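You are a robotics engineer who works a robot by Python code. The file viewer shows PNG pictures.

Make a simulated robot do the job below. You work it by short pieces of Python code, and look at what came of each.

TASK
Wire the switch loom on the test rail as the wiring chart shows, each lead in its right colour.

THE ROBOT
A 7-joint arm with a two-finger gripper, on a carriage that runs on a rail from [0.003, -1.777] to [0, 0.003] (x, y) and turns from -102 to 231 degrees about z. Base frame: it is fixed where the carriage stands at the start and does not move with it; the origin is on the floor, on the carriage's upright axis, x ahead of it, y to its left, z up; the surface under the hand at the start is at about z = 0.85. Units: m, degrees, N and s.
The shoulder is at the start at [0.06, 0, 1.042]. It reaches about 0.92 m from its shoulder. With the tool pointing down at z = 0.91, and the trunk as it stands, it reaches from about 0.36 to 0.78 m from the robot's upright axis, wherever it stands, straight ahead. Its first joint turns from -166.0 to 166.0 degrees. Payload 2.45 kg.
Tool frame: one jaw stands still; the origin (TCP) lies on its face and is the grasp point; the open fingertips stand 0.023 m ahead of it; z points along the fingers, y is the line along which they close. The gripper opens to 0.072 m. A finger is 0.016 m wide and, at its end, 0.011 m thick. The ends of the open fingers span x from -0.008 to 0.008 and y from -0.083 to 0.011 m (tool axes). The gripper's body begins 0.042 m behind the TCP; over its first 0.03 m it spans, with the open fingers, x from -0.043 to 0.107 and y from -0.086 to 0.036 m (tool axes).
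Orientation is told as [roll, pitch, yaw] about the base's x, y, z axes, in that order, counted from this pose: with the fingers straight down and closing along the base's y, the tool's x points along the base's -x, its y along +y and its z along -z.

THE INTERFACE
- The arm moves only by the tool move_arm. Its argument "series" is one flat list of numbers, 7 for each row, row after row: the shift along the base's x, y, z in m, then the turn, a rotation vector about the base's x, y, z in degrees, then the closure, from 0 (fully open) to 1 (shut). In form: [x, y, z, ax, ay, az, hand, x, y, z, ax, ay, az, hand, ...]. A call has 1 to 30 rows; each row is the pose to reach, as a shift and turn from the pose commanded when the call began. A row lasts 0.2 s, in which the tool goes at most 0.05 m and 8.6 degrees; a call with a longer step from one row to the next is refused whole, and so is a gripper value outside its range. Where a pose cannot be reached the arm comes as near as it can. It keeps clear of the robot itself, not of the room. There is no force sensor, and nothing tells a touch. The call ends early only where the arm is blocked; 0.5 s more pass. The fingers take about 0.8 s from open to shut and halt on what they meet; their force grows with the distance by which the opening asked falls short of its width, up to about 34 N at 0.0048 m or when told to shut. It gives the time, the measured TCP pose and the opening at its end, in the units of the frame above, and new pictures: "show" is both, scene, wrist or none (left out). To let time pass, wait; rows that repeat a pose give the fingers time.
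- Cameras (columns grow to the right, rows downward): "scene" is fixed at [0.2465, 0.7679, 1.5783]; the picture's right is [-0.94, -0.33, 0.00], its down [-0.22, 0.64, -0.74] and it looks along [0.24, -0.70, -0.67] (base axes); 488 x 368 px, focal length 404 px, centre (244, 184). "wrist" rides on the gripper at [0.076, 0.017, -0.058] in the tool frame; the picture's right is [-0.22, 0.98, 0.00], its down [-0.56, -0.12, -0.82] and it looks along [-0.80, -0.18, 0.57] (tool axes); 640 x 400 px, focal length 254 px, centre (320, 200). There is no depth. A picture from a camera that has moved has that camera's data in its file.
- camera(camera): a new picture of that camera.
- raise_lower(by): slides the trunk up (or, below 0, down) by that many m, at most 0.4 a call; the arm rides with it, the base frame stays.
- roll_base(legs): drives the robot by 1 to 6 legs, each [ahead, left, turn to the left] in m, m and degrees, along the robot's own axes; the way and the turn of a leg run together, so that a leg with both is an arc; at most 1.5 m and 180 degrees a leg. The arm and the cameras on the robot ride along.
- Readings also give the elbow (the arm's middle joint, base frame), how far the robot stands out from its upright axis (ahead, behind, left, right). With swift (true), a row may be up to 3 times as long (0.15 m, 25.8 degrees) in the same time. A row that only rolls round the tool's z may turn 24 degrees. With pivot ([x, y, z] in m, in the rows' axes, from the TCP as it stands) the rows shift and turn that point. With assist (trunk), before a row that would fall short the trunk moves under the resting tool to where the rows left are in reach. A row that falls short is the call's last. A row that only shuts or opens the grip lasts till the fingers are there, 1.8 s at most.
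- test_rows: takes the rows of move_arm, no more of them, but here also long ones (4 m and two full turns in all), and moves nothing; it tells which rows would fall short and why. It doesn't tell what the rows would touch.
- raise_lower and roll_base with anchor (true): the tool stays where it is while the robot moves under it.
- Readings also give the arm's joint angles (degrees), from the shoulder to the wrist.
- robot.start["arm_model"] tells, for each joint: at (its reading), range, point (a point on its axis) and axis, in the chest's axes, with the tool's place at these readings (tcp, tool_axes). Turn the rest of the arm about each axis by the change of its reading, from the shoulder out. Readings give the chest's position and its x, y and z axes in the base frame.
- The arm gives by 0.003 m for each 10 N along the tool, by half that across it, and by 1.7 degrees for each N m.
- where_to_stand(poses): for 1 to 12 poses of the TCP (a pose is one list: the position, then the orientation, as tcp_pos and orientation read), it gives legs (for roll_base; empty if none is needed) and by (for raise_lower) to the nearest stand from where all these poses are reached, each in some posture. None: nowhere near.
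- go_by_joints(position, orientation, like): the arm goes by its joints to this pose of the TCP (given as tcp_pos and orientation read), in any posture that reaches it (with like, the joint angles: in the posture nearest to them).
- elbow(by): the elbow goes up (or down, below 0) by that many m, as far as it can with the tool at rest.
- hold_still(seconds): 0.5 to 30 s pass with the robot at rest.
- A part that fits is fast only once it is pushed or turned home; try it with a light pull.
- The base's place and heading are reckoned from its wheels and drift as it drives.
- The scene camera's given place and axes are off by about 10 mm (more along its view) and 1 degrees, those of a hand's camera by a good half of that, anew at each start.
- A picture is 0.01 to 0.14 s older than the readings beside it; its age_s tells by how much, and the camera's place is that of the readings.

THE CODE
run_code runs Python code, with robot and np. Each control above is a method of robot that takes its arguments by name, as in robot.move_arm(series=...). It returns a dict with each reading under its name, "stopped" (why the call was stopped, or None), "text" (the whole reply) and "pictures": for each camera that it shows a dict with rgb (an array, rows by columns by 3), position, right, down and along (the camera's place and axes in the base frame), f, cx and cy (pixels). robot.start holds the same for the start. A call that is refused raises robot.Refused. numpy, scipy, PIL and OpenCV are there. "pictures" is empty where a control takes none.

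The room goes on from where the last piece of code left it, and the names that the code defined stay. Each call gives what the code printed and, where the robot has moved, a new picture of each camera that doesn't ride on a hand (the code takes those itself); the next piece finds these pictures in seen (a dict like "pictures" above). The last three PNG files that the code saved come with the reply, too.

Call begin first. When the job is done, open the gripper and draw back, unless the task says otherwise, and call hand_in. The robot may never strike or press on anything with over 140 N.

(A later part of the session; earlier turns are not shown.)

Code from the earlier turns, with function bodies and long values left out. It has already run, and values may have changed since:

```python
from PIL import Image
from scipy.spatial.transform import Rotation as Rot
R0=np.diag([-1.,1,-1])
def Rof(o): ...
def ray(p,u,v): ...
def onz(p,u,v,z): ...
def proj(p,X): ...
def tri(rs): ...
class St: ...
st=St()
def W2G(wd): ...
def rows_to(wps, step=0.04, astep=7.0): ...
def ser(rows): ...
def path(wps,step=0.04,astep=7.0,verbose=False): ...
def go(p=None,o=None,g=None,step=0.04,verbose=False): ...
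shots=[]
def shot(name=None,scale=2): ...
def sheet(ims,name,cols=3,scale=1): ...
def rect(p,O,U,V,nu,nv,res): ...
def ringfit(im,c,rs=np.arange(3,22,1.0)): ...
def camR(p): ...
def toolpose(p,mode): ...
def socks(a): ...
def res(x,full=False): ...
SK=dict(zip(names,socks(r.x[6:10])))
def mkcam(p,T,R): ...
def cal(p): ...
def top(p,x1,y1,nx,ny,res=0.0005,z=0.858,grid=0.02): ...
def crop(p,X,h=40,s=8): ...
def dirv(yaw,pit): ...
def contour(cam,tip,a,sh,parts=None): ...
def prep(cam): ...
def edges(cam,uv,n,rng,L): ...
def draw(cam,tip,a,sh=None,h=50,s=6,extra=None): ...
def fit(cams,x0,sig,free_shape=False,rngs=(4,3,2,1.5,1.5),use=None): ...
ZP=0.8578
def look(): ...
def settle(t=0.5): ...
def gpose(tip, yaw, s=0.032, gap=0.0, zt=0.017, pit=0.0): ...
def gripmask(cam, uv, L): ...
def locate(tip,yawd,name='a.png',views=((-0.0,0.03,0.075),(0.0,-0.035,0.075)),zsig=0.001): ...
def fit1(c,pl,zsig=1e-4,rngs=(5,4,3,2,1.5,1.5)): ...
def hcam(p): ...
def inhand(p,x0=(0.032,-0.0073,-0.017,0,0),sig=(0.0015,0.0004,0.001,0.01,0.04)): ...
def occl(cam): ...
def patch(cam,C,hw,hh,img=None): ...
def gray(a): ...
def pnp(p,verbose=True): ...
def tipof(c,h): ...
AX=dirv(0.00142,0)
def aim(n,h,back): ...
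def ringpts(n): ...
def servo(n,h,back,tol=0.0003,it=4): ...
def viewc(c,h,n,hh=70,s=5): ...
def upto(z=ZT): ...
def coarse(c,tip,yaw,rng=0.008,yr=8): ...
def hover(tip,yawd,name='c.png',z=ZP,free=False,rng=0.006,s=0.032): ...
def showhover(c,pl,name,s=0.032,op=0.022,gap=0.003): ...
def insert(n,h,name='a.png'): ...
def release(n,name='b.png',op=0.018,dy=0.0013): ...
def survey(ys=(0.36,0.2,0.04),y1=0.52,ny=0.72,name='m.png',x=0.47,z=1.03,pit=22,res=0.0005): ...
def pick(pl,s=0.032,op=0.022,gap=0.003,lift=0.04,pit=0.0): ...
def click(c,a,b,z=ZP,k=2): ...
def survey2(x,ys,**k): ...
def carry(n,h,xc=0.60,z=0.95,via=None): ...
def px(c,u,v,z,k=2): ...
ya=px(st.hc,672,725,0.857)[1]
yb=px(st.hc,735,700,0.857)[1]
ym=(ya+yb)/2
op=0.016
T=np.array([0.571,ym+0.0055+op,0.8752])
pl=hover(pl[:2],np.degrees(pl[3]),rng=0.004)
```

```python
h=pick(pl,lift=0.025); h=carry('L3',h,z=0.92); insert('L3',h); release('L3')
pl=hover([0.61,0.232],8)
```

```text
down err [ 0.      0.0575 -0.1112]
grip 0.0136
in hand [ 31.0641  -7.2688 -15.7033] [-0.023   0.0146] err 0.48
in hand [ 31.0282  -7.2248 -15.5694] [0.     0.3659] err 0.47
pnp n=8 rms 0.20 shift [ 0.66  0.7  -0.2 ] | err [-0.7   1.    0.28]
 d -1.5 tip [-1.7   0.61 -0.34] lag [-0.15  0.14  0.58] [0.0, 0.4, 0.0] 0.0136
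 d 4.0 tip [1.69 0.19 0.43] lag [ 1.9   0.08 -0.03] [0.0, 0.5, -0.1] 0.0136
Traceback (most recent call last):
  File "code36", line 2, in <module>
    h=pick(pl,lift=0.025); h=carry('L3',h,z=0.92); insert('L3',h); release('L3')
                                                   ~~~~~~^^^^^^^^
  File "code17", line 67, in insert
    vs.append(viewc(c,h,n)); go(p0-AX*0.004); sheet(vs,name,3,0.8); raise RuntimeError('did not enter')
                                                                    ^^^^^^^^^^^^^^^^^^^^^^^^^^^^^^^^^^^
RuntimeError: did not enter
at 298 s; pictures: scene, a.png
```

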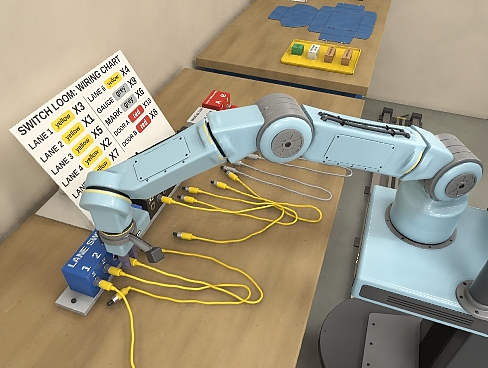

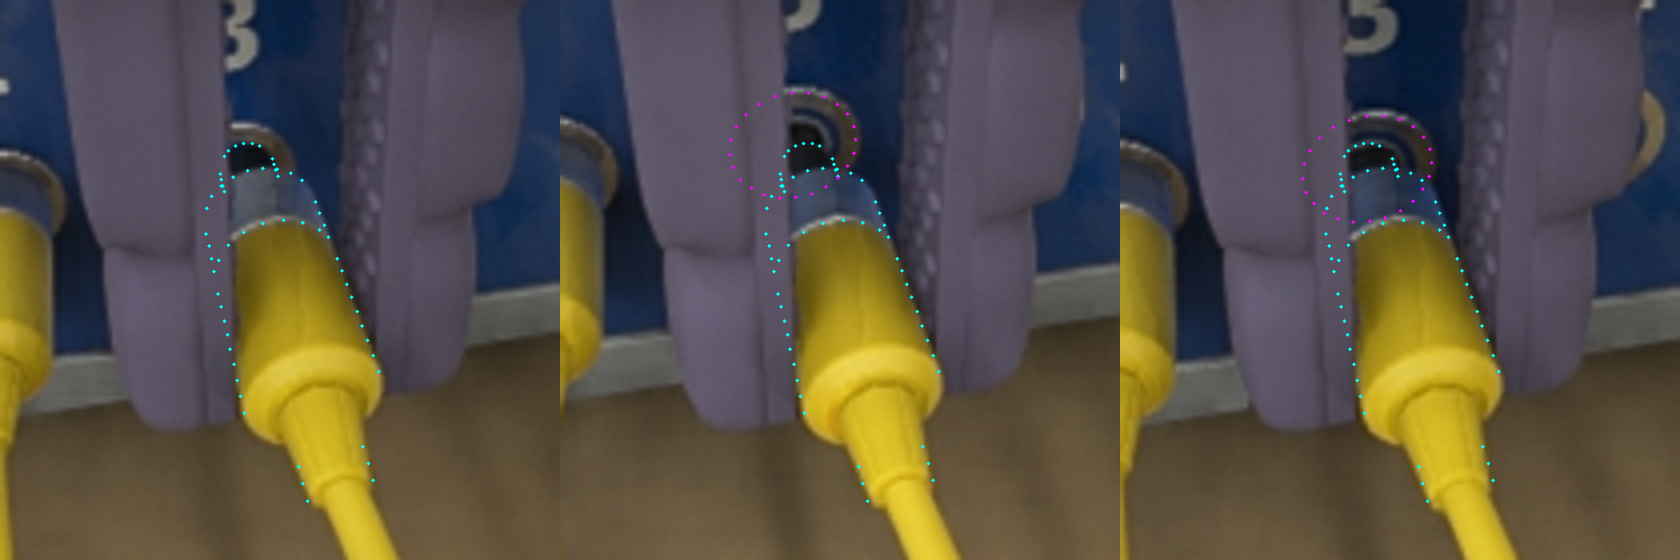

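```python
go(st.p+[-0.004,0,0.015]); settle()
h,st.him=inhand(shot(),x0=(0.0315,-0.0073,-0.016,0,0),sig=(0.0007,0.0002,0.0007,0.005,0.04))
insert('L3',h); release('L3')
pl=hover([0.61,0.232],8)
```

```text
in hand [ 31.3653  -7.2466 -15.307 ] [0.0024 1.0955] err 0.52
pnp n=8 rms 0.21 shift [ 0.1   0.76 -0.3 ] | err [-0.1  -0.25 -0.73]
 d -1.5 tip [-2.13 -0.5  -0.21] lag [ 0.63  0.22 -0.23] [0.0, 0.9, -0.1] 0.0136
 d 4.0 tip [2.94 0.03 0.27] lag [ 1.   -0.02 -0.64] [-0.1, 1.0, -0.2] 0.0136
 d 15.8 tip [11.28  0.04  0.31] lag [ 4.27 -0.09 -0.61] [-0.2, 1.5, -0.2] 0.0136
 d 16.8 tip [11.31  0.07  0.28] lag [ 5.17 -0.25 -0.66] [-0.4, 1.7, -0.4] 0.0136
 d 10.4 tip [11.33  0.04  0.33] lag [-0.92  0.18 -0.3 ] [-0.1, 0.8, 0.2] 0.0136
seated L3 [11.93 -0.01  0.23] [-0.1257 -0.8031] 0.47
plug [611.5714 232.7001 857.811 ] [ 7.4219 -0.0477] err 0.48
at 316 s; pictures: scene, a.png, b.png, c.png
```

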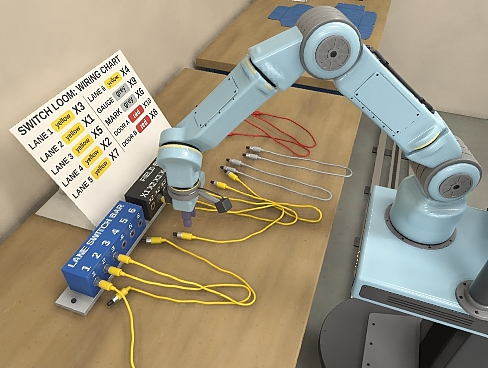

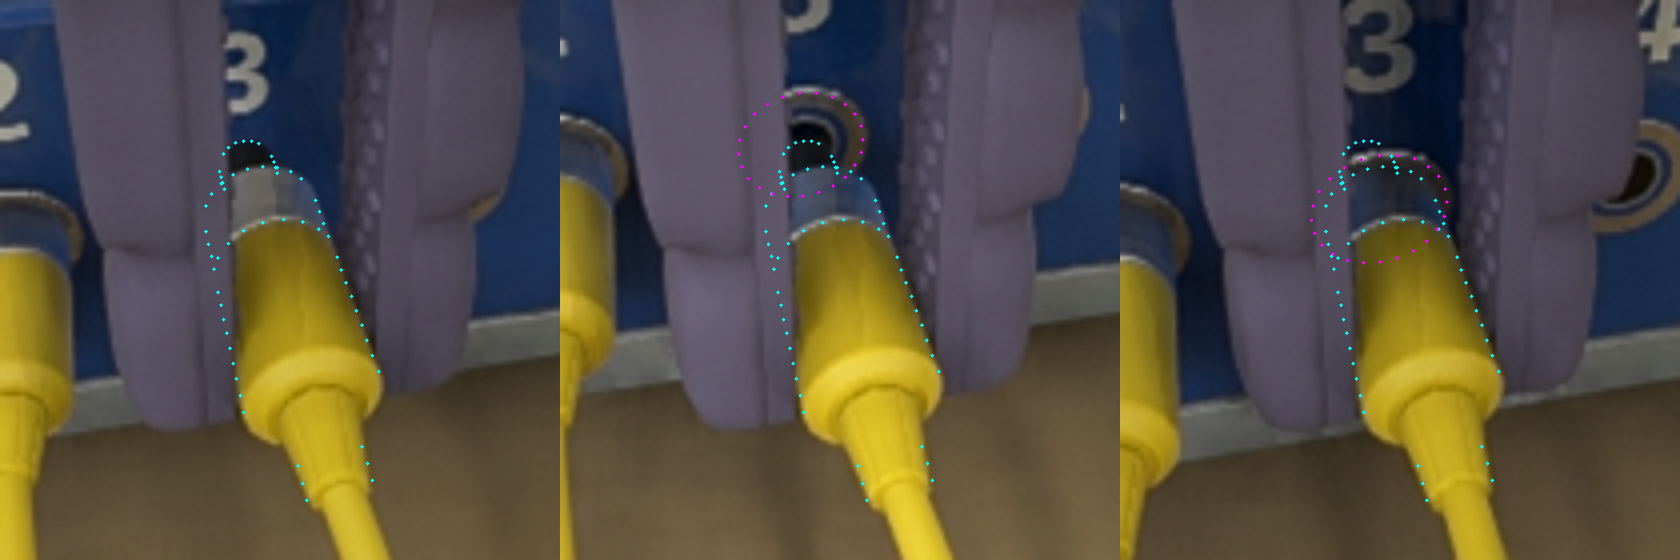

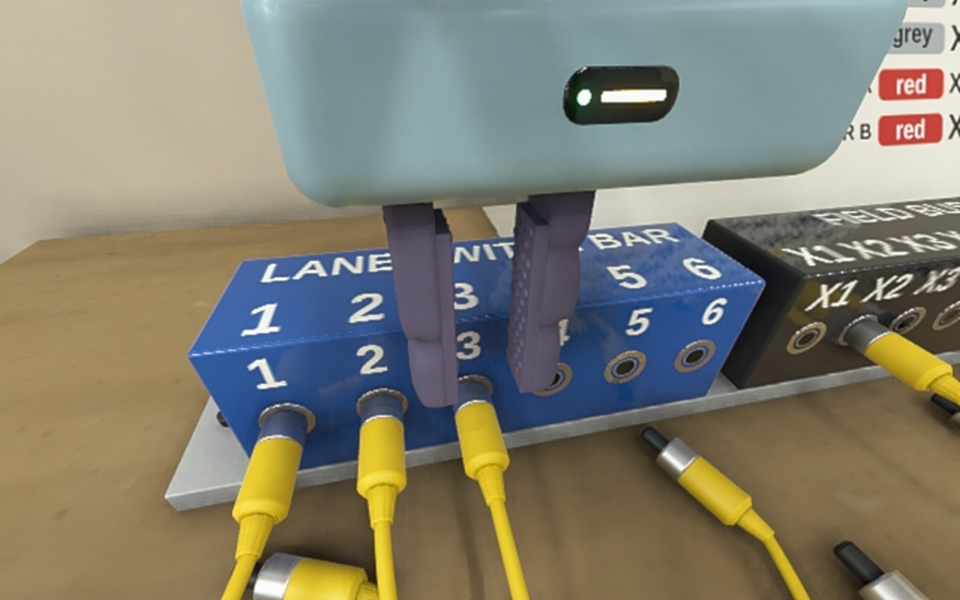

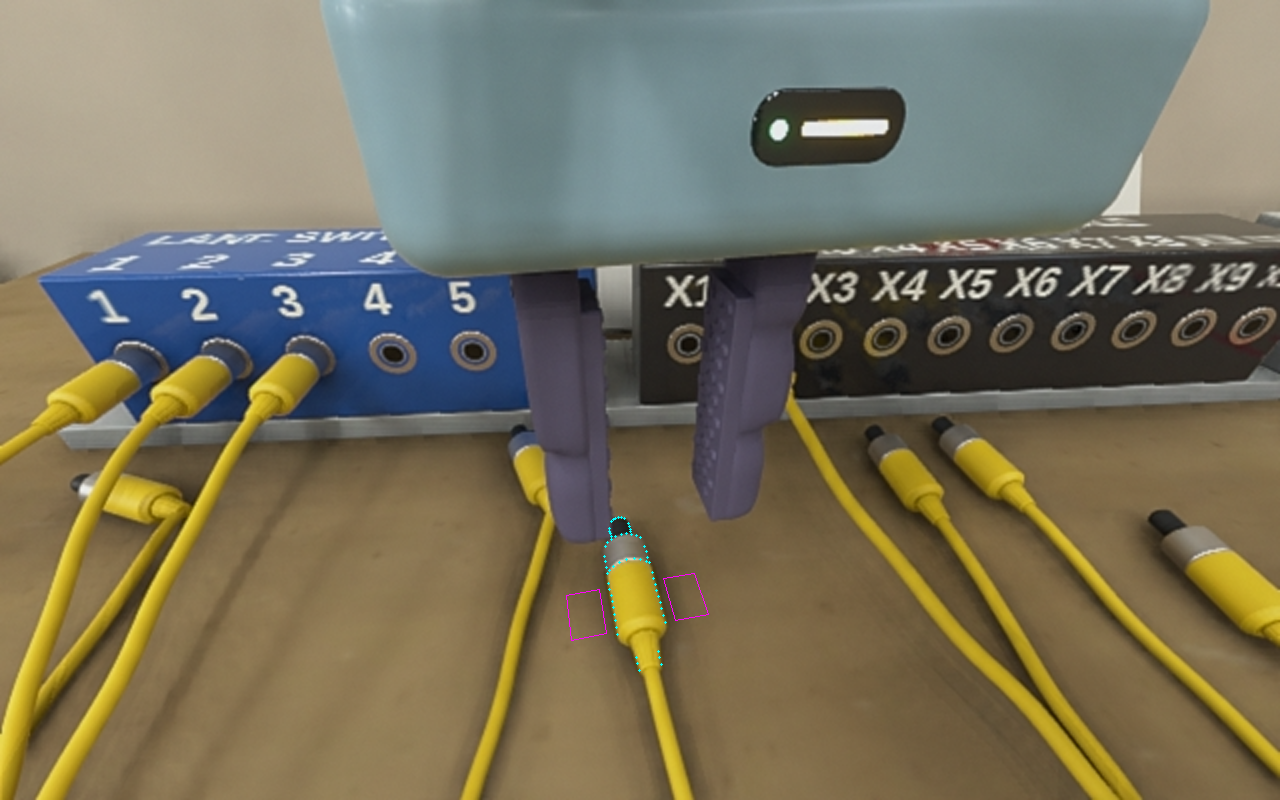

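```python
def insert(n,h,name='a.png'):
    T,R=aim(n,h,0.008); go(T,R,step=0.012)
    T,R=aim(n,h,0.004); go(T,R,step=0.004); settle(); c=pnp(shot())
    e=SK[n]-AX*0.004-tipof(c,h); print('err',np.round(e*1000,2)); vs=[st.him[::1,::1],viewc(c,h,n)]
    p0=st.p+e*np.array([0.5,0.7,0.7])+AX*0.004
    def stp(d,stepv=0.002):
        go(p0+AX*d,step=stepv); settle(); c=pnp(shot(),False); t=tipof(c,h)-SK[n]; lag=st.p-c['T']
        print(' d %.1f'%(d*1000),'tip',np.round(t*1000,2),'lag',np.round(lag*1000,2),st.last['orientation'],st.last['grip_width']); return c,t,lag
    c,t,lag=stp(-0.0015)
    p0[1:]-=0.5*t[1:]
    c,t,lag=stp(0.0048)
    if t[0]<0.0023:
        vs.append(viewc(c,h,n)); go(p0-AX*0.004); sheet(vs,name,3,0.8); raise RuntimeError('did not enter')
    p0[1:]=c['T'][1:]*0.5+p0[1:]*0.5
    base=t[0]+lag[0]-0.0048
    d=0.0153-base; c,t,lag=stp(d)
    for k in range(4):
        if t[0]>0.0108 and k>0 and abs(t[0]-tp)<0.0004: break
        if lag[0]>0.0055: break
        tp=t[0]; d+=0.001; c,t,lag=stp(d)
    vs.append(viewc(c,h,n)); tseat=t[0]; dn=d-lag[0]
    c,t,lag=stp(dn-0.0012); go(p0+AX*(dn+0.0002))
    sheet(vs,name,3,0.8)
    if tseat<0.0106 or tseat-t[0]>0.0006: raise RuntimeError('not seated')
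h=pick(pl,lift=0.03); h=carry('L4',h,z=0.93); insert('L4',h); release('L4')
go([0.5,0.3,1.0]); survey(ys=(0.3,0.14,0.0),y1=0.52,ny=0.66,x=0.46)
```

```text
down err [0.0198 0.0022 0.089 ]
grip 0.0134
in hand [ 30.3348  -7.2948 -15.865 ] [-0.0619  0.0603] err 0.52
in hand [ 29.8294  -7.3221 -15.441 ] [-0.1565  0.2069] err 0.58
pnp n=9 rms 0.21 shift [ 0.1  -0.1   0.04] | err [0.42 0.39 0.23]
 d -1.5 tip [-1.38 -0.25 -0.01] lag [0.14 0.47 0.3 ] [-0.1, 0.0, 0.2] 0.0134
 d 4.8 tip [ 3.77 -0.04  0.24] lag [1.28 0.33 0.06] [-0.2, 0.0, 0.1] 0.0134
 d 15.0 tip [10.62  0.01  0.36] lag [ 4.51  0.01 -0.36] [-0.3, 0.5, -0.1] 0.0134
 d 16.0 tip [10.64 -0.09  0.39] lag [ 5.43  0.05 -0.48] [-0.2, 0.7, -0.1] 0.0134
 d 17.0 tip [10.7   0.02  0.32] lag [ 6.3  -0.1  -0.52] [-0.3, 0.9, -0.3] 0.0134
 d 9.5 tip [10.6  -0.04  0.43] lag [-0.79  0.32 -0.22] [0.0, 0.1, 0.3] 0.0134
seated L4 [11.52 -0.1   0.28] [ 0.0656 -0.9725] 0.53
at 348 s; pictures: scene, a.png, b.png, m.png
```

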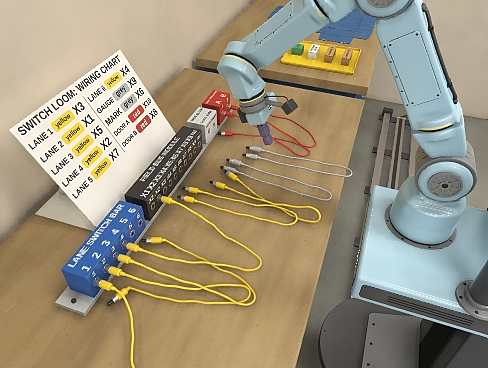

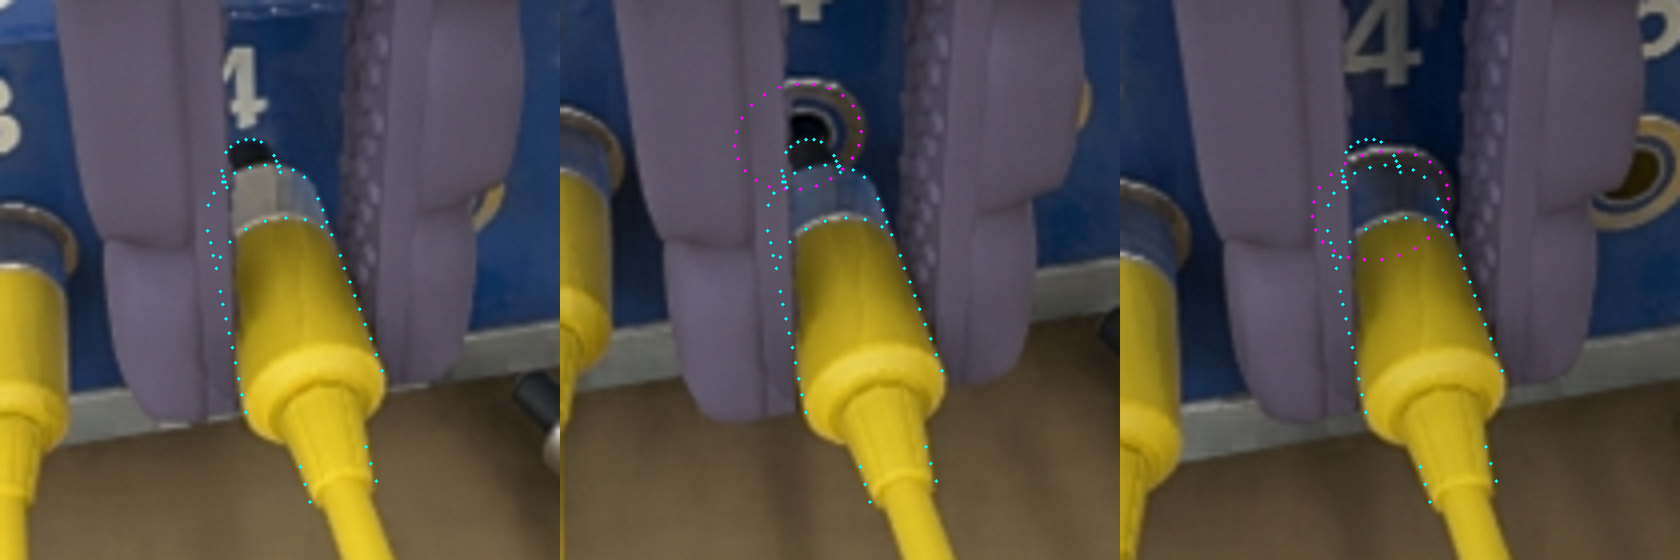

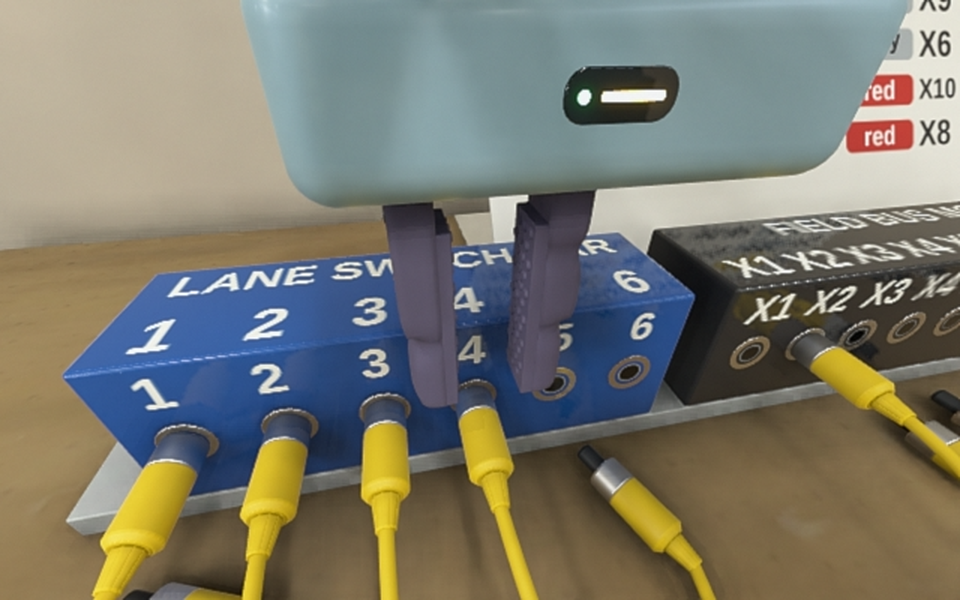

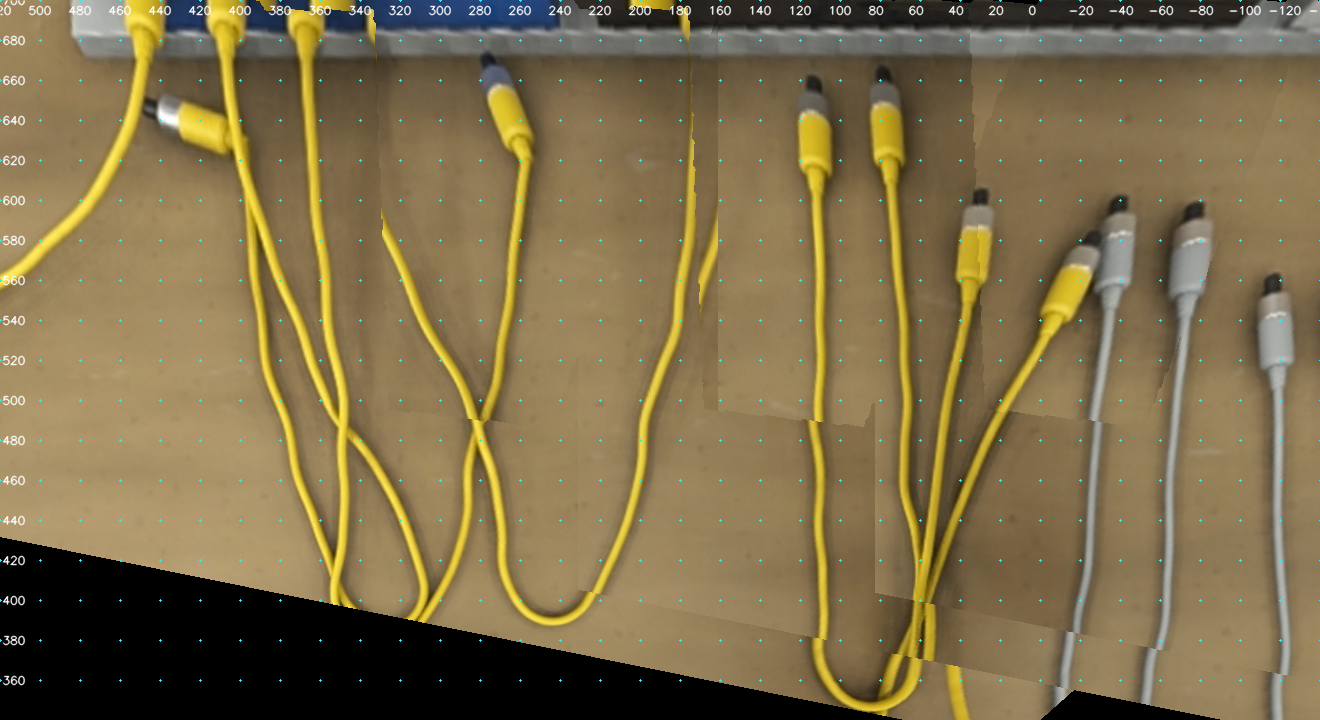

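```python
def pick(pl,s=0.032,op=0.022,gap=0.003,lift=0.04,pit=0.0,yaw=None):
    pr=np.radians(pit); zt=0.023-(0.006-0.008*abs(np.sin(pr)))/np.cos(pr)
    tip=pl[:3]; yw=pl[3]; g2=0.0007
    if yaw is not None:
        yw=np.radians(yaw); tip=pl[:3]-dirv(pl[3],0)*s+dirv(yw,0)*s; g2=gap-0.002
    T,R=gpose(tip,yw,gap=gap,s=s,zt=zt,pit=pit)
    go(T+[0,0,0.05],R,W2G(op),step=0.02); go(T+[0,0,0.012],step=0.012); go(T,step=0.006)
    T,R=gpose(tip,yw,gap=g2,s=s,zt=zt,pit=pit); go(T,R); settle(); de=np.array(st.last['tcp_pos'])-T; print('down err',de*1000)
    if yaw is not None: go(g=W2G(0.018))
    go(g=W2G(0.013)); go(g=1.0)
    go(st.p+[0,0,lift],step=0.012); settle(); gw=st.last['grip_width']; print('grip',gw)
    s2=s-0.0003-0.5*de@dirv(yw,0)
    h,im=inhand(shot(),x0=(s2*np.cos(pr),-0.0073,-zt+0.0005+s*np.sin(pr),0,pr),sig=(0.0002 if yaw is None else 0.001,0.0002,0.001,0.005,0.04)); st.him=im
    if not 0.012<gw<0.0155:
        Image.fromarray(im).save('a.png'); raise RuntimeError('grip width')
    return h
def carry(n,h,xc=0.60,z=0.95,via=None):
    T,R=aim(n,h,0.008); upto(z)
    if via is not None: path([(np.r_[v[:2],z if len(v)<4 else v[3]],Rof([0,0,v[2]])@R0@R,None) for v in via],step=0.02,astep=5)
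    elif abs(T[1]-st.p[1])>0.07:
        x=min(xc,max(st.p[0],0.55))
        path([([min(st.p[0],x),st.p[1],z],None,None),([x,T[1],z],R,None)],step=0.02,astep=5)
    go([T[0],T[1],z],R,step=0.015); go([T[0],T[1],min(z,T[2]+0.035)],step=0.015); settle()
    h2,im=inhand(shot(),x0=(h[0],-0.0073,h[2],0,h[4]),sig=(0.00015,0.0002,0.0007,0.005,0.04)); st.him=im
    return h2
def place(h,tip,yawd,z=0.93):
    Rh=Rot.from_euler('ZY',[h[3],-h[4]]).as_matrix(); R=Rot.from_euler('z',np.radians(yawd)).as_matrix()@Rh.T@R0
    T=np.r_[tip[:2],ZP+0.0003]-R@R0@h[:3]; upto(z)
    go([T[0],T[1],z],R,step=0.015); go(T+[0,0,0.01],step=0.012); go(T,step=0.005); settle()
    go(g=W2G(0.020)); go(st.p+[0,0.002,0]); go(st.p+[0,0,0.055],step=0.012); settle(1.5); st.hc=pnp(shot('c.png'),False)
go([0.55,0.26,0.99],[0,0,0])
pl=hover([0.670,0.277],20,rng=0.004)
```

```text
plug [670.9707 277.019  857.8194] [21.5108 -0.0362] err 0.58
at 353 s; pictures: scene, c.png
```

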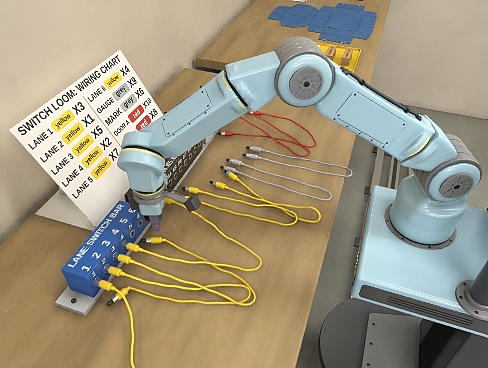

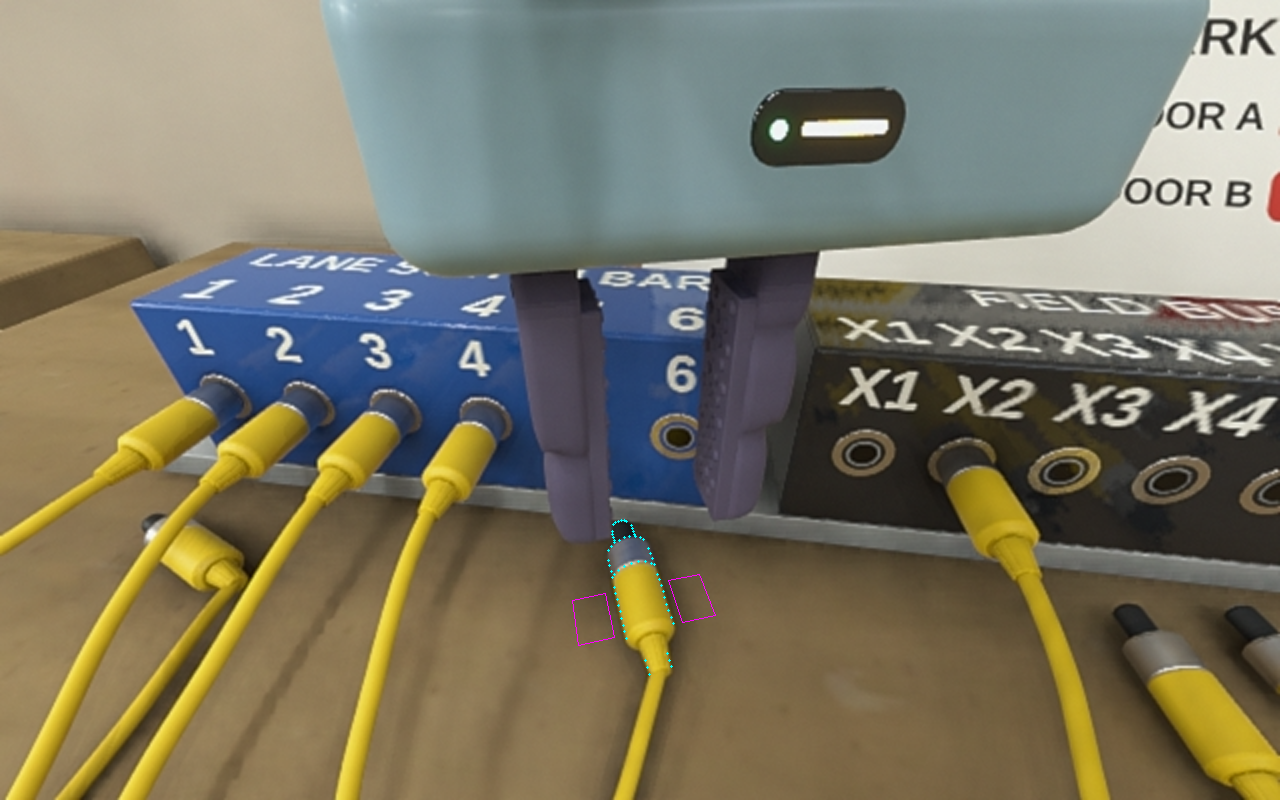

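```python
o,d=ray(st.hc,640-690/2,400-337/2); print('block top',o+d*(0.679-o[0])/d[0])
h=pick(pl,s=0.035,op=0.028,gap=0.0065,lift=0.008,pit=-15,yaw=2)
go(st.p+[-0.01,0,0.004])
place(h,[0.655,0.212],-12,z=0.885)
```

```text
block top [0.679  0.2565 0.9335]
down err [-1.0927  1.893   1.2937]
grip 0.0137
in hand [ 34.6835  -7.5492 -28.0082] [ -0.1153 -14.5987] err 0.89
at 368 s; pictures: scene, c.png
```

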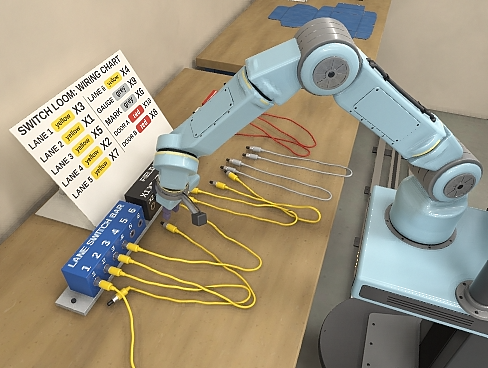

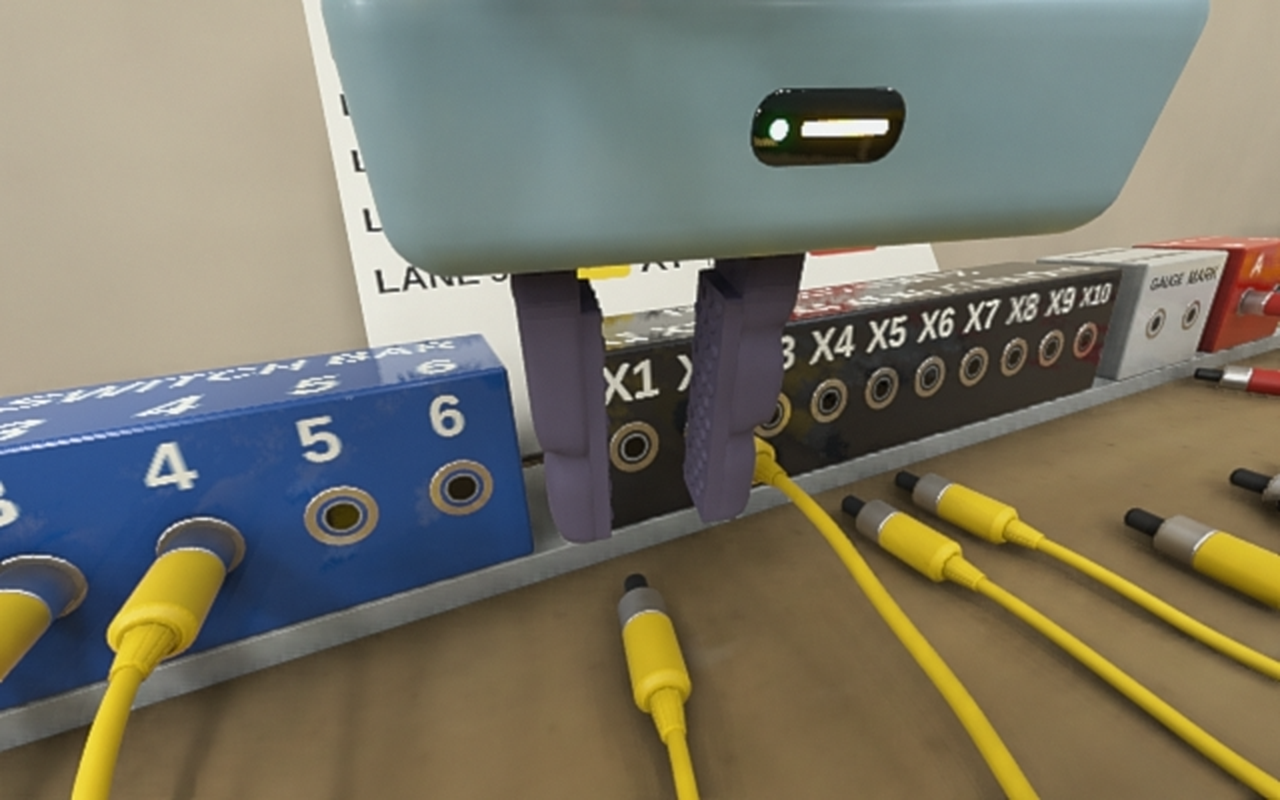

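```python
pl=hover([0.661,0.113],2,rng=0.004)
```

```text
plug [659.9817 113.3037 857.8167] [ 1.5375 -0.0792] err 0.55
at 371 s; pictures: scene, c.png
```

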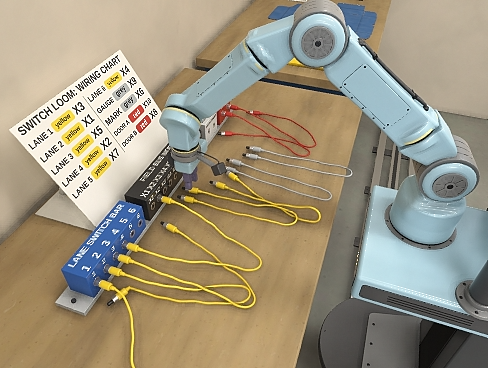

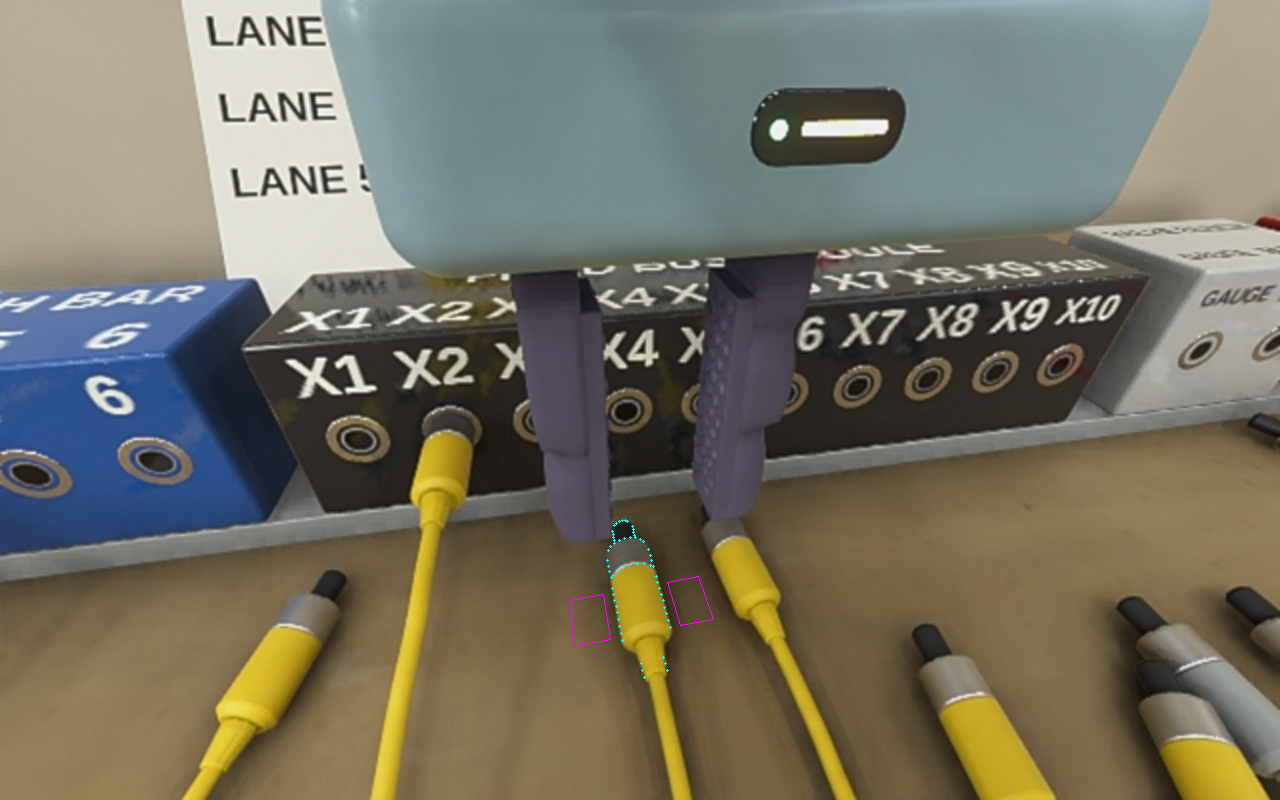

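```python
h=pick(pl,pit=-5,lift=0.03); h=carry('L6',h,z=0.94,xc=0.61); insert('L6',h); release('L6')
go([0.5,0.2,1.0]); survey(ys=(0.26,0.1,-0.05),y1=0.46,ny=0.66,x=0.47)
```

```text
down err [-0.7331  0.0991 -1.6264]
grip 0.0136
in hand [ 31.9225  -7.7066 -19.1846] [-0.0457 -2.6701] err 0.95
in hand [ 31.8606  -7.497  -19.2292] [ 0.0017 -3.3809] err 0.53
pnp n=12 rms 0.17 shift [-0.28  0.05  0.08] | err [ 0.95 -0.4  -0.31]
 d -1.5 tip [-1.57 -0.71 -0.16] lag [ 0.56  0.47 -0.05] [0.1, -3.4, 0.1] 0.0136
 d 4.8 tip [ 3.65 -0.15  0.3 ] lag [ 1.58  0.2  -0.52] [0.2, -3.3, -0.1] 0.0136
 d 14.9 tip [11.79 -0.13  0.24] lag [ 3.41 -0.02 -0.34] [0.1, -3.1, -0.3] 0.0136
 d 15.9 tip [11.74 -0.14  0.21] lag [ 4.41 -0.03 -0.4 ] [0.1, -2.8, -0.3] 0.0136
 d 10.3 tip [11.77 -0.15  0.28] lag [-0.98  0.24 -0.12] [0.4, -3.5, 0.1] 0.0136
seated L6 [12.17  0.    0.28] [ 0.5738 -1.137 ] 0.55
at 403 s; pictures: scene, a.png, b.png, m.png
```

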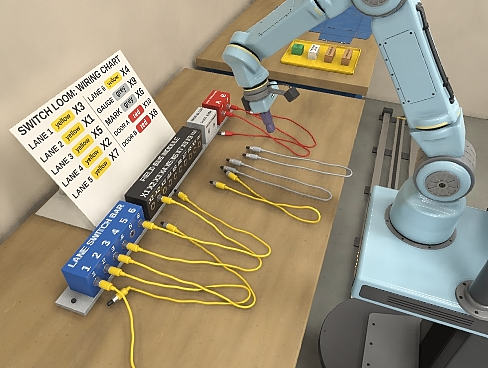

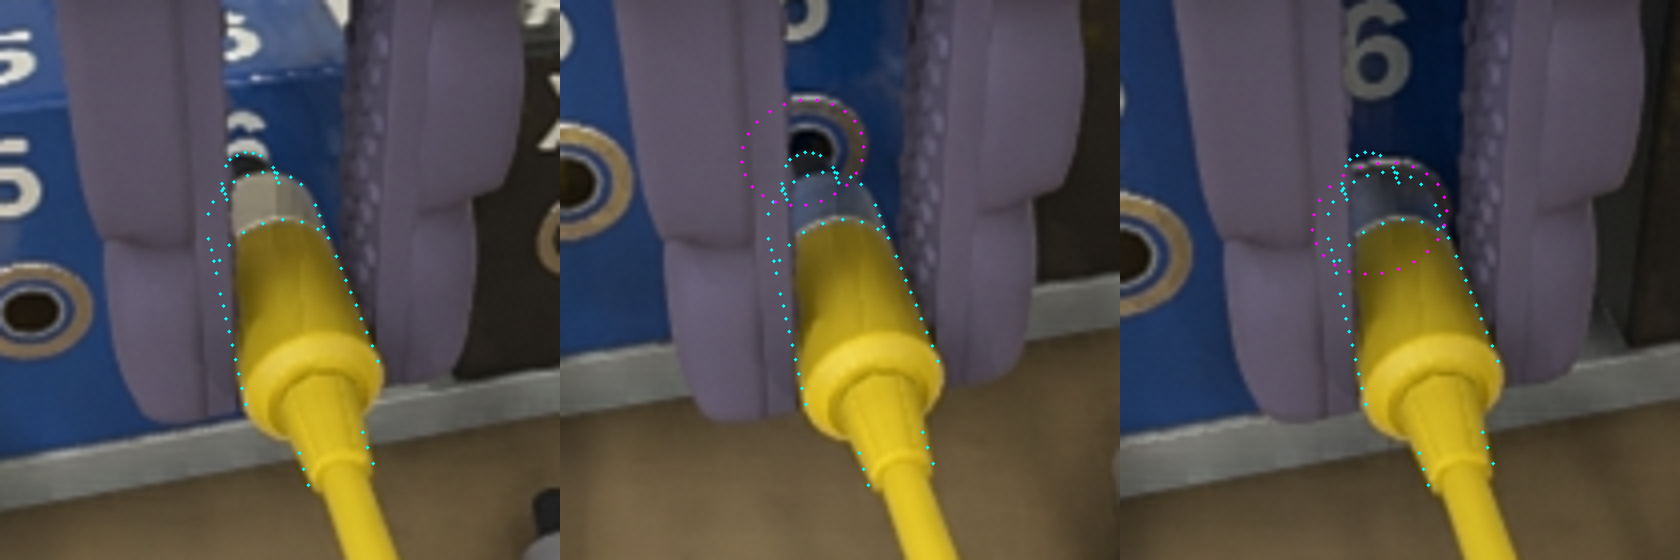

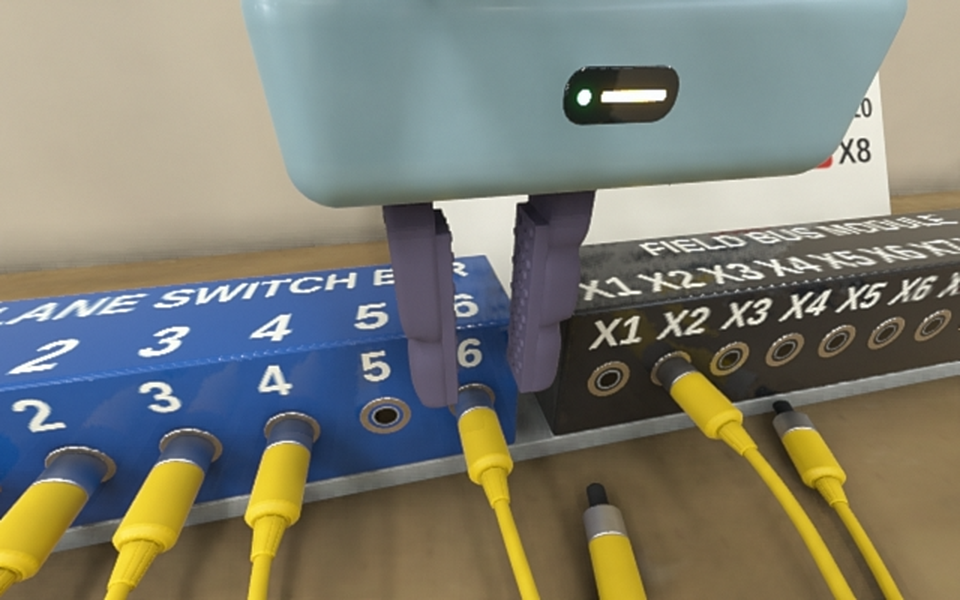

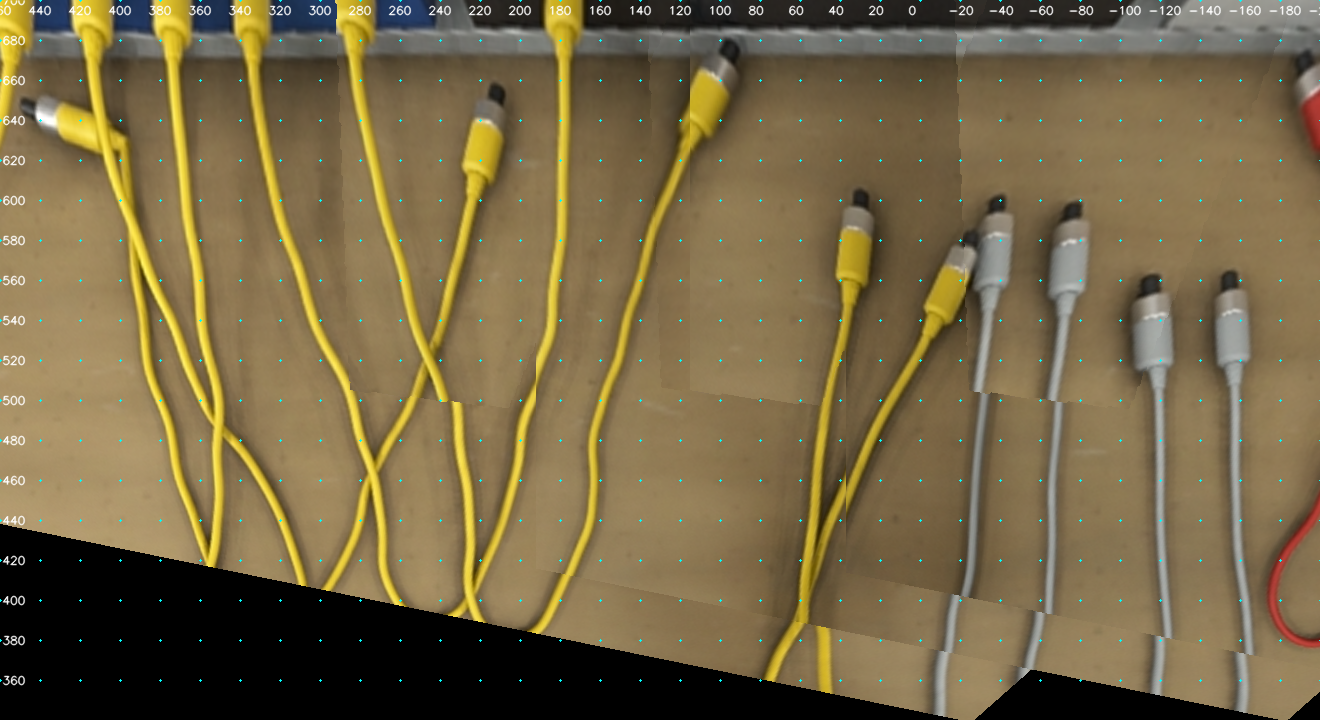

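```python
go([0.55,0.12,0.99],[0,0,-10])
pl=hover([0.678,0.094],-25,rng=0.004,free=True)
```

```text
plug [677.1515  94.6437 859.0106] [-24.9938  -1.8134] err 0.39
at 407 s; pictures: scene, c.png
```

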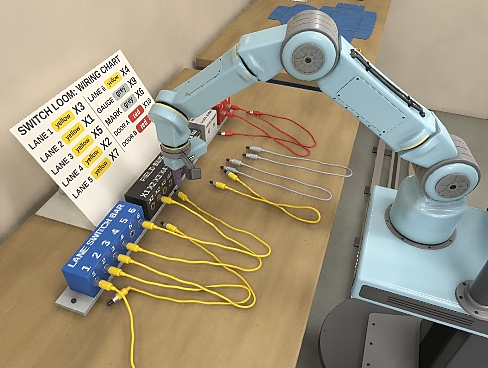

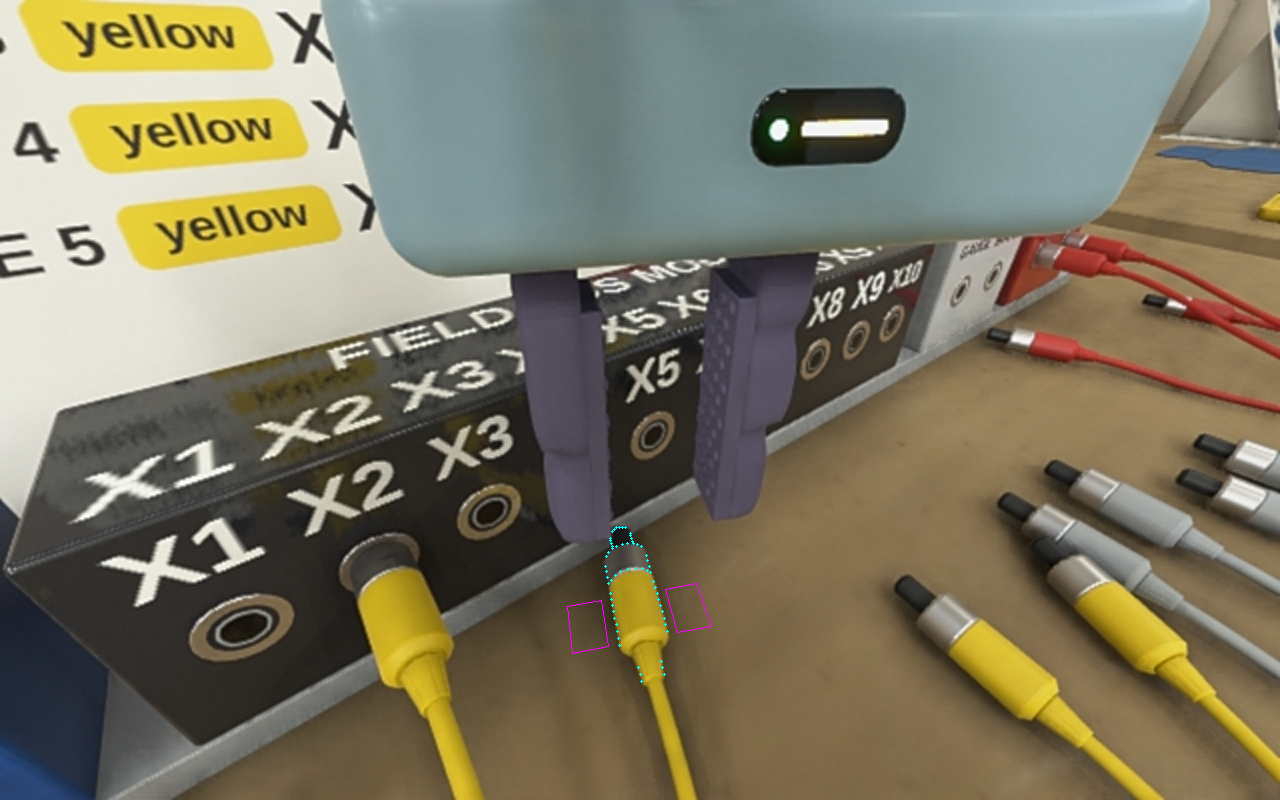

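```python
pl[2]=0.858
h=pick(pl,s=0.035,op=0.025,gap=0.005,lift=0.008,pit=-16,yaw=-16)
go(st.p+[-0.012,0.002,0.006])
h=carry('X4',h,z=0.93)
Image.fromarray(st.him).save('a.png')
```

```text
down err [ 0.7248 -0.9726 -0.3141]
grip 0.0138
in hand [ 33.5082  -7.7109 -28.5428] [ -0.1086 -14.8994] err 1.01
in hand [ 33.4968  -7.863  -28.5524] [ -0.0616 -14.1342] err 1.10
at 417 s; pictures: scene, a.png
```

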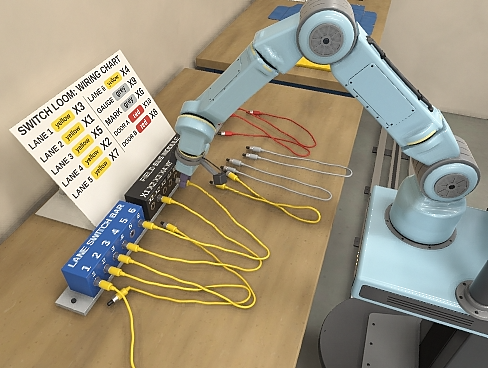

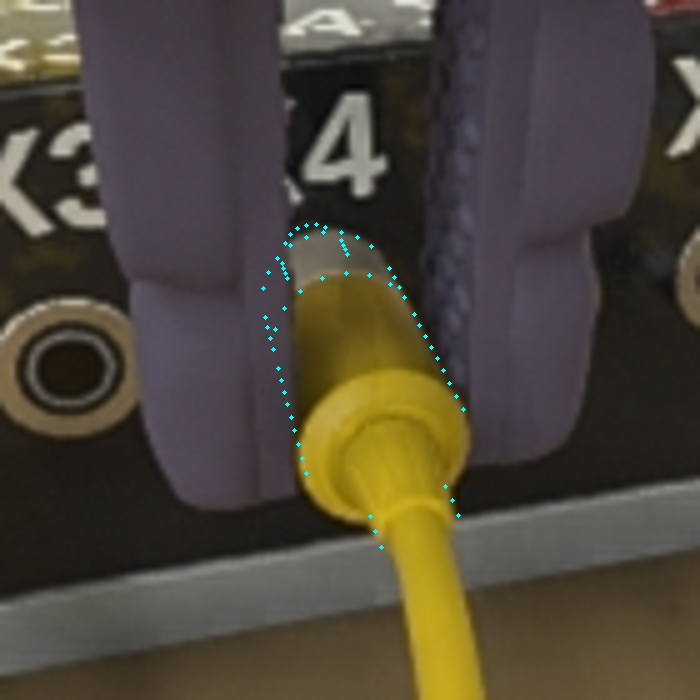

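```python
h,st.him=inhand(shots[-1],x0=(0.0337,-0.0074,h[2],0,np.radians(-15)),sig=(0.00015,0.00002,0.0007,0.0005,0.02))
h[2]+=0.0002
insert('X4',h); release('X4')
pl=hover([0.655,0.212],-12,rng=0.005)
```

```text
in hand [ 33.589   -7.4148 -28.7003] [  0.0071 -15.5936] err 1.08
pnp n=14 rms 0.14 shift [-0.31 -0.32 -0.02] | err [ 0.66 -0.06 -0.23]
 d -1.5 tip [-1.38 -0.02  0.22] lag [ 0.17 -0.01 -0.5 ] [0.2, -15.5, 0.1] 0.0138
 d 4.8 tip [ 3.72 -0.08  0.35] lag [ 1.35  0.05 -0.77] [0.2, -15.4, 0.0] 0.0138
 d 15.0 tip [11.94 -0.05  0.31] lag [ 3.26 -0.19 -0.48] [0.1, -15.2, -0.3] 0.0138
 d 16.0 tip [12.36 -0.03  0.28] lag [ 3.78 -0.23 -0.57] [0.0, -15.0, -0.3] 0.0138
 d 17.0 tip [12.37 -0.03  0.29] lag [ 4.79 -0.23 -0.51] [0.0, -15.1, -0.3] 0.0138
 d 11.0 tip [12.35 -0.03  0.36] lag [-0.98 -0.03 -0.26] [0.3, -15.5, -0.1] 0.0138
seated X4 [10.98  0.    0.38] [-0.6576 -2.1251] 0.57
plug [655.8787 210.1041 857.8108] [-13.2415  -0.072 ] err 0.52
at 433 s; pictures: scene, a.png, b.png, c.png
```

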